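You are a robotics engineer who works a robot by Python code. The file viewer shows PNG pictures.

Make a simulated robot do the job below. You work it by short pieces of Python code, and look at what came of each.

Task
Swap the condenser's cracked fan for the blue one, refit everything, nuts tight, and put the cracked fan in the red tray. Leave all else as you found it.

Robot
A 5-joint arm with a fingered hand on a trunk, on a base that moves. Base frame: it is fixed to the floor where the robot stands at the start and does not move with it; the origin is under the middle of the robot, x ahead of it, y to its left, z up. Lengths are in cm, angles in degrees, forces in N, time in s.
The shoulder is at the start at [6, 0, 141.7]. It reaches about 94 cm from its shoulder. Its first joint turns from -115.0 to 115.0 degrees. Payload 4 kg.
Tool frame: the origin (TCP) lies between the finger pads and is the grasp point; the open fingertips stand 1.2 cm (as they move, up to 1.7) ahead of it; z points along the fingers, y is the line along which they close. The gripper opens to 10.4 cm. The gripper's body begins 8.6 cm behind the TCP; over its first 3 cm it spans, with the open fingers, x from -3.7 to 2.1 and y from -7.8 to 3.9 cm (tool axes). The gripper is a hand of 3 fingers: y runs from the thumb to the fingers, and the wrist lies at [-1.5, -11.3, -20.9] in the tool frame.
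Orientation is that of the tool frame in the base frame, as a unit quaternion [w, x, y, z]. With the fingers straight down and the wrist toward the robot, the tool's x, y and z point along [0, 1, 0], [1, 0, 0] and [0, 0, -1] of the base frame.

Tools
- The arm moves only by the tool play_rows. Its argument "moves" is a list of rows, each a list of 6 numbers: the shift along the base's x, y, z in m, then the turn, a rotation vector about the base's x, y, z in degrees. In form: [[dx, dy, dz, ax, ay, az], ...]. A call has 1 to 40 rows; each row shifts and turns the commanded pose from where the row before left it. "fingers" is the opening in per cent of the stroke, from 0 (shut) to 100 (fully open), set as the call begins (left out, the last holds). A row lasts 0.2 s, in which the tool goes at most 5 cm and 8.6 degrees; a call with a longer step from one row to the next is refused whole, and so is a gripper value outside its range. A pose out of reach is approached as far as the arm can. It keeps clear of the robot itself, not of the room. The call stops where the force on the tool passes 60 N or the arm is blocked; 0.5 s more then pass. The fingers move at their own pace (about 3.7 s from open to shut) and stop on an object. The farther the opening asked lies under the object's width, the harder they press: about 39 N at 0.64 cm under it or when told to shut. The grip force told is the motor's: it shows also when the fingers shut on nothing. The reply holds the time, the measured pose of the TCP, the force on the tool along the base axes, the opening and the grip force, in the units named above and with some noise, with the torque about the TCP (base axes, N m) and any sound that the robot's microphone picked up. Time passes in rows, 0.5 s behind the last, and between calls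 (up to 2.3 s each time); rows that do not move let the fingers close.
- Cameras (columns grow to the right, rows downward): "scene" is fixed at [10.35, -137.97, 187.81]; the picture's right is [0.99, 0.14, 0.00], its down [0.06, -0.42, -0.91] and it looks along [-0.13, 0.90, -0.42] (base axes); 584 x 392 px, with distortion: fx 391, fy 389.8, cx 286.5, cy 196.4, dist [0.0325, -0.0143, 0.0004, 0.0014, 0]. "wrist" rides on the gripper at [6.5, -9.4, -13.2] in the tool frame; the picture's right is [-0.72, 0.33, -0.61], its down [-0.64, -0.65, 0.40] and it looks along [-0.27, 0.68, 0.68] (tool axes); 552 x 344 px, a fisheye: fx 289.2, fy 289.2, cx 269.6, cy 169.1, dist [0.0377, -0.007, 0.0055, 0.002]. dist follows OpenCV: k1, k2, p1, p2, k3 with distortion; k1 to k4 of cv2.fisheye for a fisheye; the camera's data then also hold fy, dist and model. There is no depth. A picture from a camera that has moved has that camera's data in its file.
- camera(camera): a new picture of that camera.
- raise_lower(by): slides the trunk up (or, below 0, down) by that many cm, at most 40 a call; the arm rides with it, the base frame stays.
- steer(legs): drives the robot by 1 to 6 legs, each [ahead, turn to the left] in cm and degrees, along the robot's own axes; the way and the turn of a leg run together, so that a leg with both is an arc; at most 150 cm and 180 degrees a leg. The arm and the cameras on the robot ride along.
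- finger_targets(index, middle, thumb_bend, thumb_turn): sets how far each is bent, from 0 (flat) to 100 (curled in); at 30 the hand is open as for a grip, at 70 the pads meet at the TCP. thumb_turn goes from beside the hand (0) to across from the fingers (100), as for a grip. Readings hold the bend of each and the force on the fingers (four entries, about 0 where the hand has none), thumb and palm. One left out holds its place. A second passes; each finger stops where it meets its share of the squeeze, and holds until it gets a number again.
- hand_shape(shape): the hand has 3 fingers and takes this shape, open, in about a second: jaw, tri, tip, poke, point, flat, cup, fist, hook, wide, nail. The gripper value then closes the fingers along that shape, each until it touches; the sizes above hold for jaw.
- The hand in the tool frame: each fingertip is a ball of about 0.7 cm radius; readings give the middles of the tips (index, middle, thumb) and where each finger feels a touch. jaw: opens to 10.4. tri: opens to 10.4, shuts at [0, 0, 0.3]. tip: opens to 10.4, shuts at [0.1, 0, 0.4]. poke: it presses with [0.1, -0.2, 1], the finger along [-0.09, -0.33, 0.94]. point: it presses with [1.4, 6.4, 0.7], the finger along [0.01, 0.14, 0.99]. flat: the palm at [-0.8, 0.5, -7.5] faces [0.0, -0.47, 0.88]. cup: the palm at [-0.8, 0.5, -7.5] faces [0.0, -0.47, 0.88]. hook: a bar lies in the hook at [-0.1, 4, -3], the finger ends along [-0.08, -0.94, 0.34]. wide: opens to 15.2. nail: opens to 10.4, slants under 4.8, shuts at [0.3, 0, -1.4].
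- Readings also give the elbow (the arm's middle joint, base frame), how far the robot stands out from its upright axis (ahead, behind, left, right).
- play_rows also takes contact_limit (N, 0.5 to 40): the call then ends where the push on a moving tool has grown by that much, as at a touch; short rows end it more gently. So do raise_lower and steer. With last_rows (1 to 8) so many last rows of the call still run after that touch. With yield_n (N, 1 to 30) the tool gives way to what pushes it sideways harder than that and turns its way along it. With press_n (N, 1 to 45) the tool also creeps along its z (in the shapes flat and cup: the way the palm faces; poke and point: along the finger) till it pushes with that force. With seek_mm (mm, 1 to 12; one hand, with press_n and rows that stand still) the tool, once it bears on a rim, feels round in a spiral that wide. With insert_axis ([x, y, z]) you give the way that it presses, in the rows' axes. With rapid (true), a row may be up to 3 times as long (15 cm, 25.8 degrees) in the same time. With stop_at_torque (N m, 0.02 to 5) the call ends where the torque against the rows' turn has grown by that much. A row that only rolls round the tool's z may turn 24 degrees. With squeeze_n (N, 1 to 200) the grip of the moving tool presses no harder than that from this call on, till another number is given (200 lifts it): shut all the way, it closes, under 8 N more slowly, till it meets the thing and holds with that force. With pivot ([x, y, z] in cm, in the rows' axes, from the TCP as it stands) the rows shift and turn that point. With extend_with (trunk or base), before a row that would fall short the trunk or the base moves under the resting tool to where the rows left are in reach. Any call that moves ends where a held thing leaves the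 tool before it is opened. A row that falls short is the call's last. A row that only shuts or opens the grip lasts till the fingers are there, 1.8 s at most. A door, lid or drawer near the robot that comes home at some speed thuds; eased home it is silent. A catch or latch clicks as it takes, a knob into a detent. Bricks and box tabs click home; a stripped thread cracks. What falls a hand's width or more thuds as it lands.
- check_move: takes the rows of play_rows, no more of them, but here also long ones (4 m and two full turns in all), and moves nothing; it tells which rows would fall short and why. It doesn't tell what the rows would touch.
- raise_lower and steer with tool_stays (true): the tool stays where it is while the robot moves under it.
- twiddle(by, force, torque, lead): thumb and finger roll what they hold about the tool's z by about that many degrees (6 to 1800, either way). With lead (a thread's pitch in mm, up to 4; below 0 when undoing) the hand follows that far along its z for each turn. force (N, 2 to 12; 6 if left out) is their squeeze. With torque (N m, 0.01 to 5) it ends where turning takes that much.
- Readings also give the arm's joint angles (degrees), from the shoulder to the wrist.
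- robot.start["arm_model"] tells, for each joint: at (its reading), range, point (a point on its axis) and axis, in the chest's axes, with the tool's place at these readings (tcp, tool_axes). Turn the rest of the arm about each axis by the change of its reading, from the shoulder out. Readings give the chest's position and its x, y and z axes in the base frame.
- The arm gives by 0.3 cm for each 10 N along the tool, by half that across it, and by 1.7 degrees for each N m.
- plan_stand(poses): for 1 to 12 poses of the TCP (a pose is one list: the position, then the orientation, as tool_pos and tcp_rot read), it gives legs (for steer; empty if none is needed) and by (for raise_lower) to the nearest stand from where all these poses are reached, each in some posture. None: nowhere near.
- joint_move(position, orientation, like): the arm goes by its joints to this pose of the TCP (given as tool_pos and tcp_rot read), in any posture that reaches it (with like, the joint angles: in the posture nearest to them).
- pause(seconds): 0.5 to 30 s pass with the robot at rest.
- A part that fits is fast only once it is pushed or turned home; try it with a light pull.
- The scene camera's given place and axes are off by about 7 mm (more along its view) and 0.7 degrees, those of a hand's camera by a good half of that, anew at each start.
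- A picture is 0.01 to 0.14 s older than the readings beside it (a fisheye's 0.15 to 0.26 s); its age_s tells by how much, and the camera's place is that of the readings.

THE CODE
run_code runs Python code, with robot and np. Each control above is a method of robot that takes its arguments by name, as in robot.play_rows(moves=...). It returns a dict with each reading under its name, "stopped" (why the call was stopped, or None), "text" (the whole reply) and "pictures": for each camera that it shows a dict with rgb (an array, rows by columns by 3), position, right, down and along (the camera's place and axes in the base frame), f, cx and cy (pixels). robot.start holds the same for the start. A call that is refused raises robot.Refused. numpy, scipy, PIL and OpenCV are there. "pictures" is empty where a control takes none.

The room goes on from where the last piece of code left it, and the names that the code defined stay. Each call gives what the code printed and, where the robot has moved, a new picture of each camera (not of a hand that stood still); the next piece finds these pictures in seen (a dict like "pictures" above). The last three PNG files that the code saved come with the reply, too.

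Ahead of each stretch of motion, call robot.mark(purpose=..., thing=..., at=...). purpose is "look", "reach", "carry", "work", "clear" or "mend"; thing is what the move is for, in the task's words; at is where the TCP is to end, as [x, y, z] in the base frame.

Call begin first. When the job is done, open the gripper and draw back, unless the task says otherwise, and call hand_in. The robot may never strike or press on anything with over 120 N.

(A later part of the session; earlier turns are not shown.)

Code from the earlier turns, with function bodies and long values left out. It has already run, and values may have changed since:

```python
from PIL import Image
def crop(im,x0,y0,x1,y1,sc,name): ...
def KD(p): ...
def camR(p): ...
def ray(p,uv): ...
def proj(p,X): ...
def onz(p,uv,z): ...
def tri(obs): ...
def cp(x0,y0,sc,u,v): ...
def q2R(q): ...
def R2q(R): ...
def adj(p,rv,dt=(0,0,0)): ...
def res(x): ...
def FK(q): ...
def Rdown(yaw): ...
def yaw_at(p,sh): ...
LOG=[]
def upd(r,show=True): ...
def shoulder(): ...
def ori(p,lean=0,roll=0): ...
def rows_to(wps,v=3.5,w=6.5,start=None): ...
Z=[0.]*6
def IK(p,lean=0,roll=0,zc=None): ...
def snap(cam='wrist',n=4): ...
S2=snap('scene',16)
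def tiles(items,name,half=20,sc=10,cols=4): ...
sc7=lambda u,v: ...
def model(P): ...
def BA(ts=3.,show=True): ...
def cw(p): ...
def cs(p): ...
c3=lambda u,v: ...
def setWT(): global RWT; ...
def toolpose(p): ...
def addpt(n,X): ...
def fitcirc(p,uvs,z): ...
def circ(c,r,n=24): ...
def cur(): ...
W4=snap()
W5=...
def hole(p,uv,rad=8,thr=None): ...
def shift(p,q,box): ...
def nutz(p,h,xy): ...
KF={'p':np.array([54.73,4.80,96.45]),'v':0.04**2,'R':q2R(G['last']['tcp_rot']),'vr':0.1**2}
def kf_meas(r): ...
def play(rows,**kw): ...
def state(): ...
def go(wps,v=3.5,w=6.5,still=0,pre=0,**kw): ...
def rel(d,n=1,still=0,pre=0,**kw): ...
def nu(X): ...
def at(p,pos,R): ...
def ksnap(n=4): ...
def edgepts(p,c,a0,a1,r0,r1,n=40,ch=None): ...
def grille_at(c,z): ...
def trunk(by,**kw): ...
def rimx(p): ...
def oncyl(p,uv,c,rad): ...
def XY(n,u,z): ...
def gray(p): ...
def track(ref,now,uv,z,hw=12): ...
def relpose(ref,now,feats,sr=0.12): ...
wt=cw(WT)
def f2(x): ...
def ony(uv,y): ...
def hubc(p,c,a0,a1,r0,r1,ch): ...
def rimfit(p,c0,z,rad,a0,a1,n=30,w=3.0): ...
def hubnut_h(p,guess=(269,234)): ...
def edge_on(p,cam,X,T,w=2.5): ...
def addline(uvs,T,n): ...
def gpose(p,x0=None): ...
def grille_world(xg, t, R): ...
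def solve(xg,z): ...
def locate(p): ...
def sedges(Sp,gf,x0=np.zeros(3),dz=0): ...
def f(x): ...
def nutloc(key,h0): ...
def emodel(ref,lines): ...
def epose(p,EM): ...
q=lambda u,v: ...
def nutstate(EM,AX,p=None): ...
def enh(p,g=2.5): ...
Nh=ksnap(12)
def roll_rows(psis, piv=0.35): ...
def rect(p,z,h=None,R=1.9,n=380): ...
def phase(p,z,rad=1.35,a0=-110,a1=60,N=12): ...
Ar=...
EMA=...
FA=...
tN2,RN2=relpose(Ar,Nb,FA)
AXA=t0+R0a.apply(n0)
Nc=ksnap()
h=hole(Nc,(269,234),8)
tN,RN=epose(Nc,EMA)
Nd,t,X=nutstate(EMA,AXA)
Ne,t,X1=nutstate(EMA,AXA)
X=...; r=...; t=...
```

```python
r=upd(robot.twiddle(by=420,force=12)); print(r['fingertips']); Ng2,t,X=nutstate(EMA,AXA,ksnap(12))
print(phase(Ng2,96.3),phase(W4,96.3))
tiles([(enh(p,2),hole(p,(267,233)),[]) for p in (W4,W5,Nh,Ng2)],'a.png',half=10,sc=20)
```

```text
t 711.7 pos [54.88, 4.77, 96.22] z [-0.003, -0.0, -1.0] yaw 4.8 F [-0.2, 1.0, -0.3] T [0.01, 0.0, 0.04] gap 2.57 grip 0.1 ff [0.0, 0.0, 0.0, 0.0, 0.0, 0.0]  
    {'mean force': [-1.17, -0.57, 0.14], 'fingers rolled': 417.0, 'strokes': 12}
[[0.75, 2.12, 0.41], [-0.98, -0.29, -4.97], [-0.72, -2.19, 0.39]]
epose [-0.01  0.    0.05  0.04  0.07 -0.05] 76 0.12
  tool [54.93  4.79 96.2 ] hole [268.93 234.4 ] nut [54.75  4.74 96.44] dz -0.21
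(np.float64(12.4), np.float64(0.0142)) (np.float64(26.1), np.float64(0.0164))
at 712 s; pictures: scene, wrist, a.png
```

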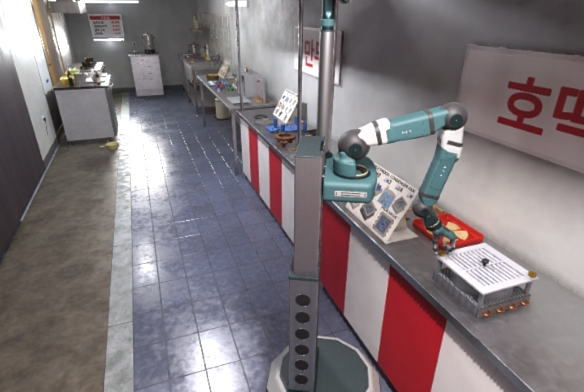

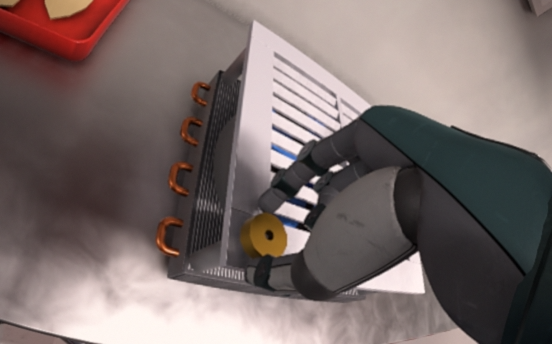

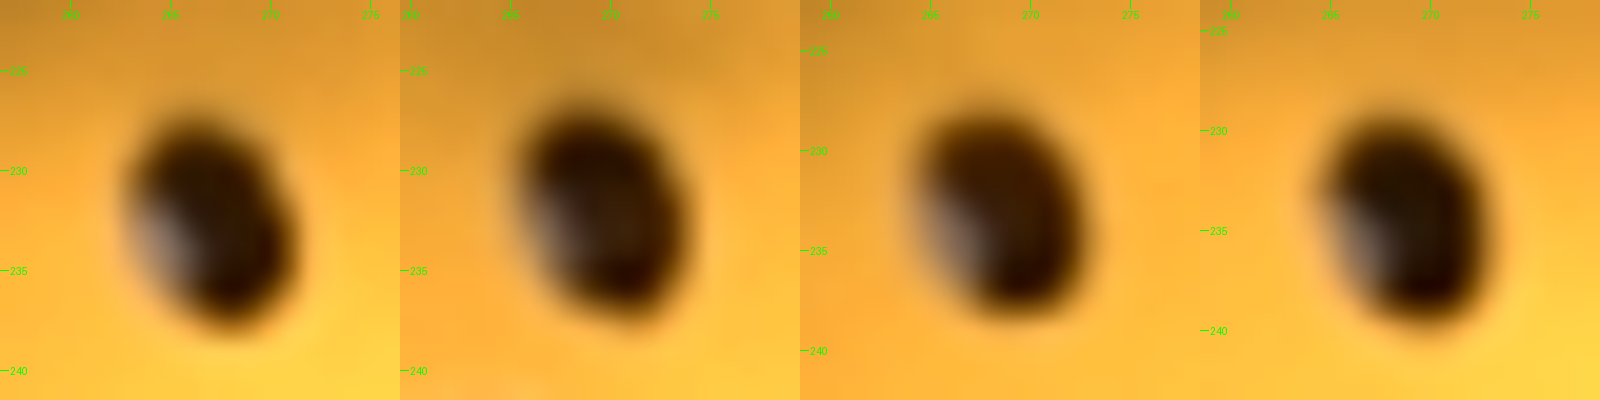

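```python
r=upd(robot.twiddle(by=200,force=12)); print(r['fingertips']); Nh2,t,X=nutstate(EMA,AXA,ksnap(12))
print(phase(Ng2,96.3),phase(Nh2,96.3))
tiles([(enh(p,2),hole(p,(267,233)),[]) for p in (W4,W5,Ng2,Nh2)],'a.png',half=10,sc=20)
tiles([(p,(255,235),[]) for p in (W5,Nh2)],'b.png',half=50,sc=8)
FB=FA[:5]+[((354,298),82.5,8),((188,266),86.3,6)]
for p in (W5,Nh2):
    t_,R_=relpose(Ar,p,FB); print(t_,nutz(at(p,t_,R_),hole(p,(268,233),8),AXA))
```

```text
t 718.6 pos [54.88, 4.77, 96.22] z [-0.003, -0.0, -1.0] yaw 4.8 F [-0.3, 0.3, -0.7] T [0.03, -0.03, 0.0] gap 3.23 grip 0.0 ff [0.0, 0.0, 0.1, 0.1, 0.0, 0.0] STOP it turns too hard, or the strokes slip, at about 0.17 N m
    {'mean force': [-1.55, -0.11, 0.24], 'fingers rolled': 60.0, 'strokes': 2}
[[0.05, 2.34, 0.42], [-0.8, -0.36, -4.87], [0.02, -2.29, 0.24]]
epose [-0.01  0.02  0.04  0.03  0.05 -0.04] 76 0.14
  tool [54.92  4.8  96.19] hole [269.09 234.38] nut [54.75  4.75 96.43] dz -0.22
(np.float64(12.4), np.float64(0.0142)) (np.float64(9.5), np.float64(0.0141))
n 7 corr [ 0.05  0.    0.01  0.09  0.05 -0.05] sd [0.02 0.02 0.03 0.06 0.09 0.04] res [-0.   0.   0.  -0.2 -0.1 -0.   0.1  0.2  0.1  0.  -0.1  0.1 -0.  -0.1]
[54.71  4.78 96.15] [54.75  4.74 96.33]
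n 7 corr [-0.05 -0.02 -0.09  0.17 -0.1   0.04] sd [0.02 0.02 0.04 0.06 0.11 0.05] res [ 0.1  0.   0.2  0.  -0.1 -0.1 -0.   0.1 -0.1  0.1 -0.  -0.2  0.   0. ]
[54.89  4.77 96.06] [54.73  4.7  96.28]
at 719 s; pictures: scene, wrist, a.png, b.png
```

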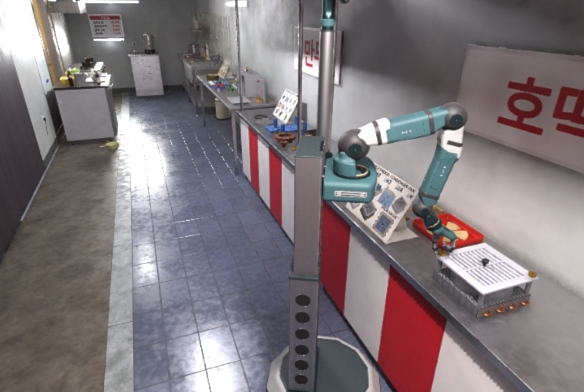

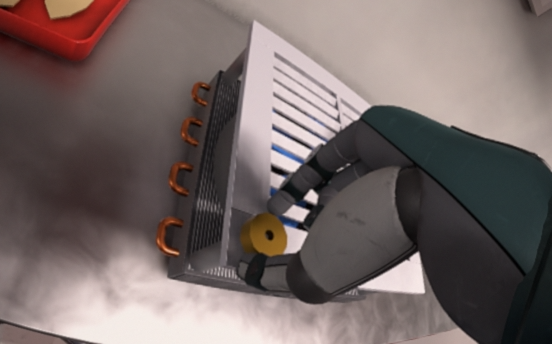

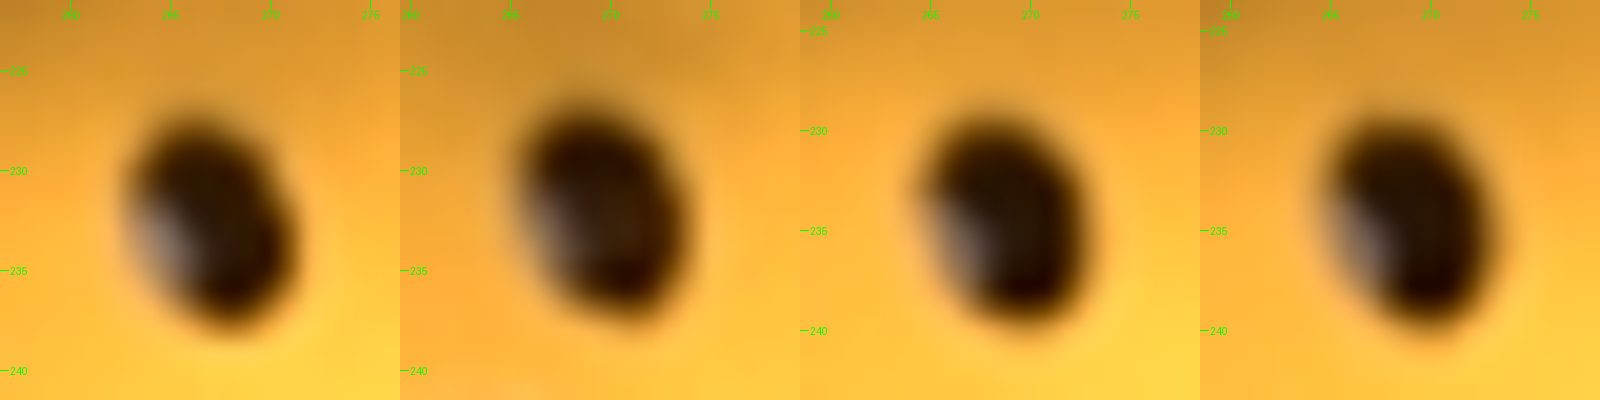

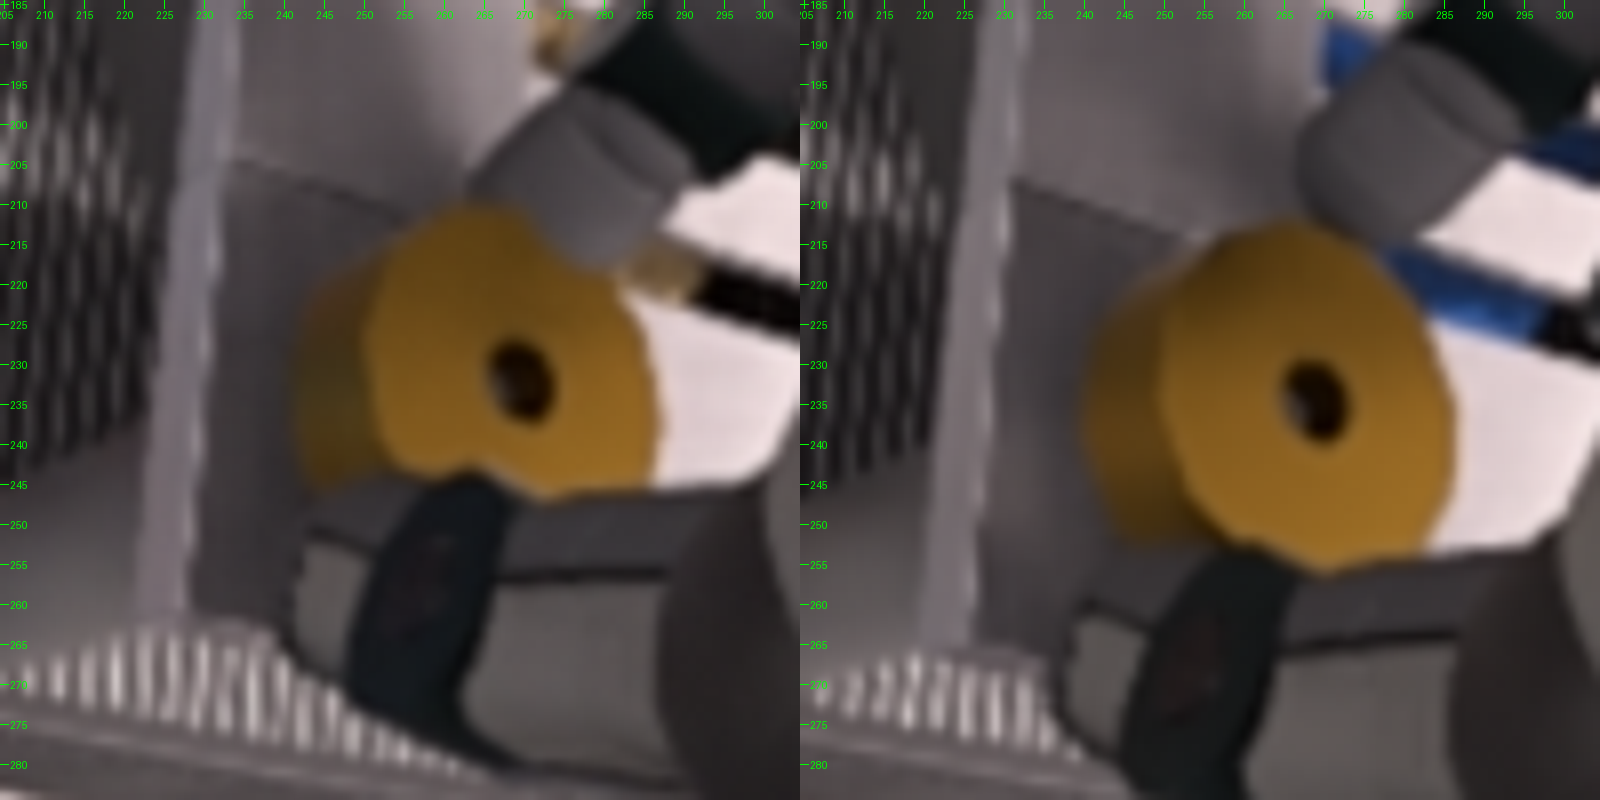

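```python
KF['p']=np.array([54.9,4.78,96.17])
robot.mark(purpose='clear',thing='near grille nut',at=[55,12,110])
rows=rows_to([[54.9,4.8,101],[55,12,110]],v=3.5); print(robot.check_move(moves=rows)['text'])
r=play(rows+[Z]*4,fingers=100)
Se=snap('scene',12); We=snap('wrist',6)
Image.fromarray(np.hstack([S2['rgb'][190:330,370:550],Se['rgb'][190:330,370:550]])).resize((1800,700),Image.BICUBIC).save('a.png')
crop(We['rgb'],0,0,552,344,3,'b.png')
print([ (x['t'],k,x[k]) for x in LOG for k in x if 'sound' in k.lower() or 'heard' in k.lower()])
```

```text
every row is in reach
fingertips at the last pose, as now bent (base frame): [[57.4, 12.7, 109.5], [55.0, 11.1, 114.8], [52.8, 11.4, 109.6]]
t 720.8 pos [55.02, 12.04, 109.93] z [0.007, -0.0, -1.0] yaw 15.4 F [-0.7, -0.3, 0.2] T [0.02, 0.02, 0.0] gap 9.79 grip 0.1 ff [0.0, 0.0, 0.1, 0.0, 0.0, 0.0]  
    {'mean force': [-0.1, 0.0, 0.13]}
    est [ 55.    12.01 109.97] cam [ 54.99  12.05 109.84]
[]
at 721 s; pictures: scene, wrist, a.png, b.png
```

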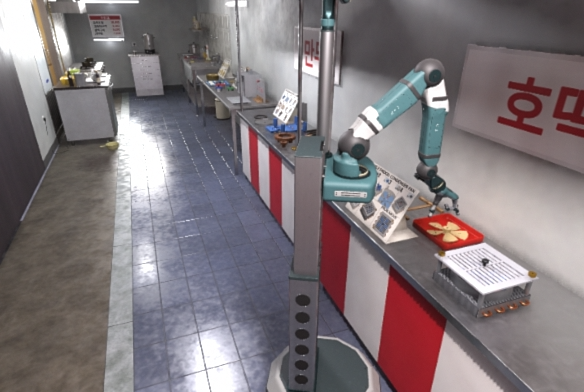

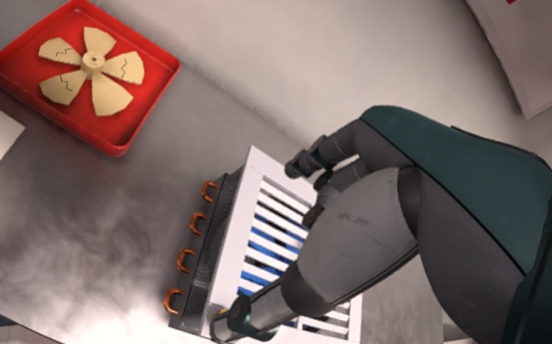

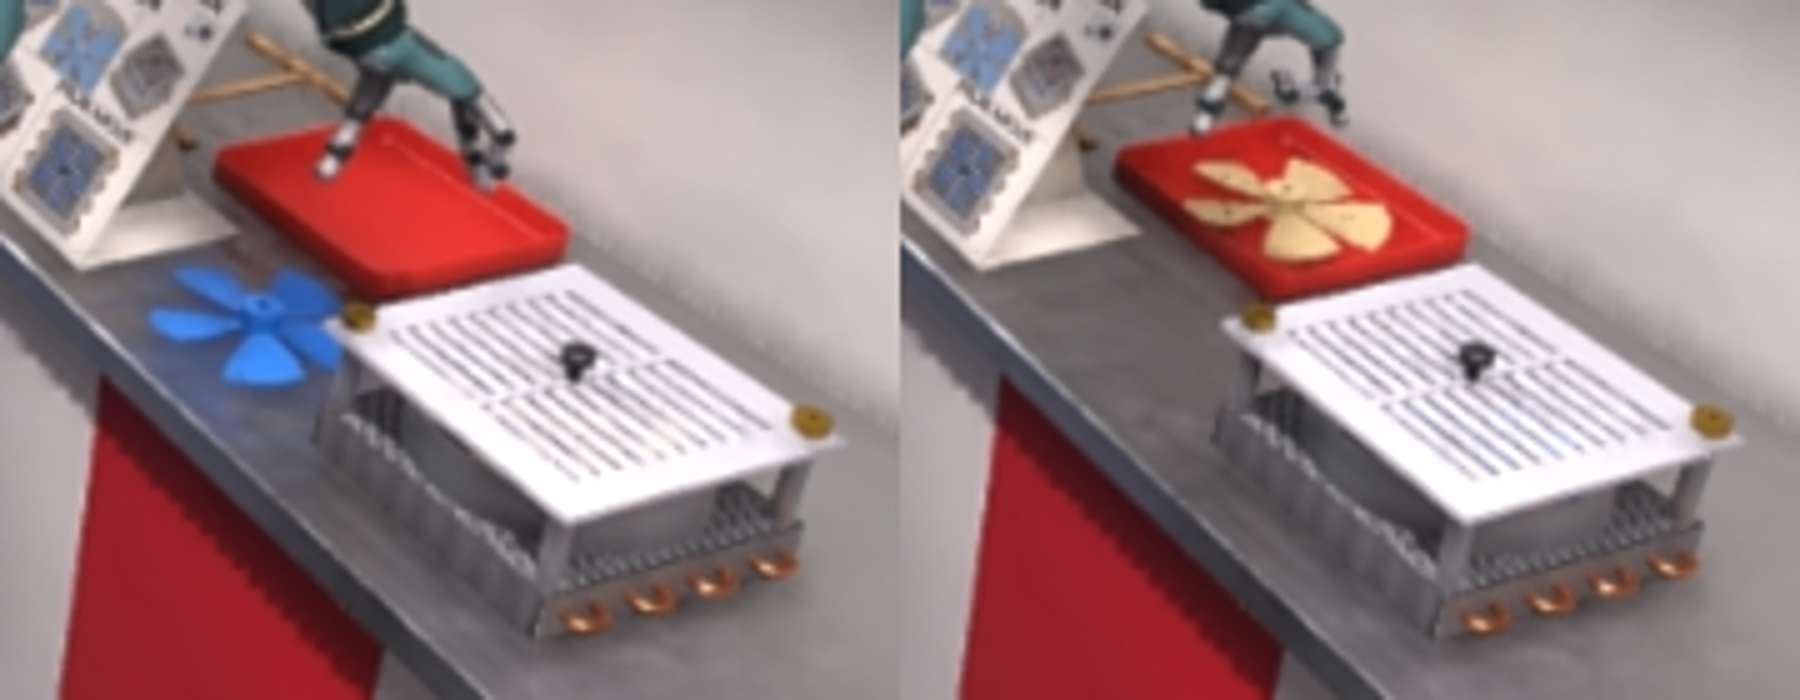

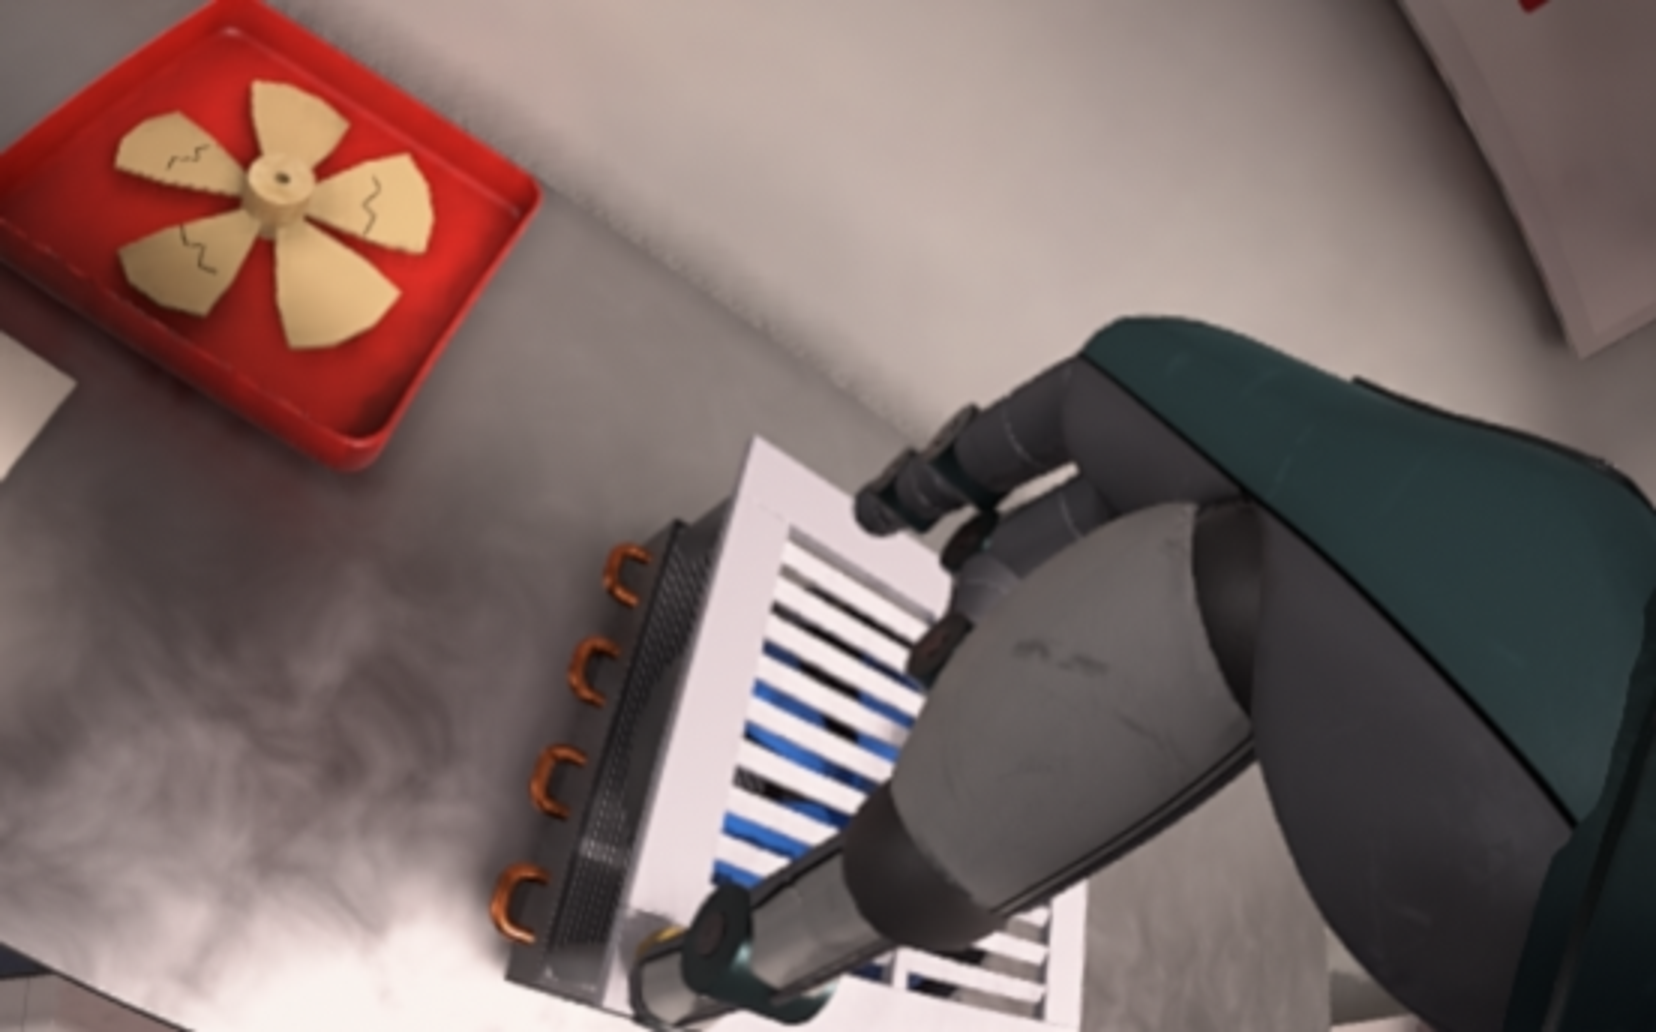

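Request:
hand_in()

```text
Handed in.
```

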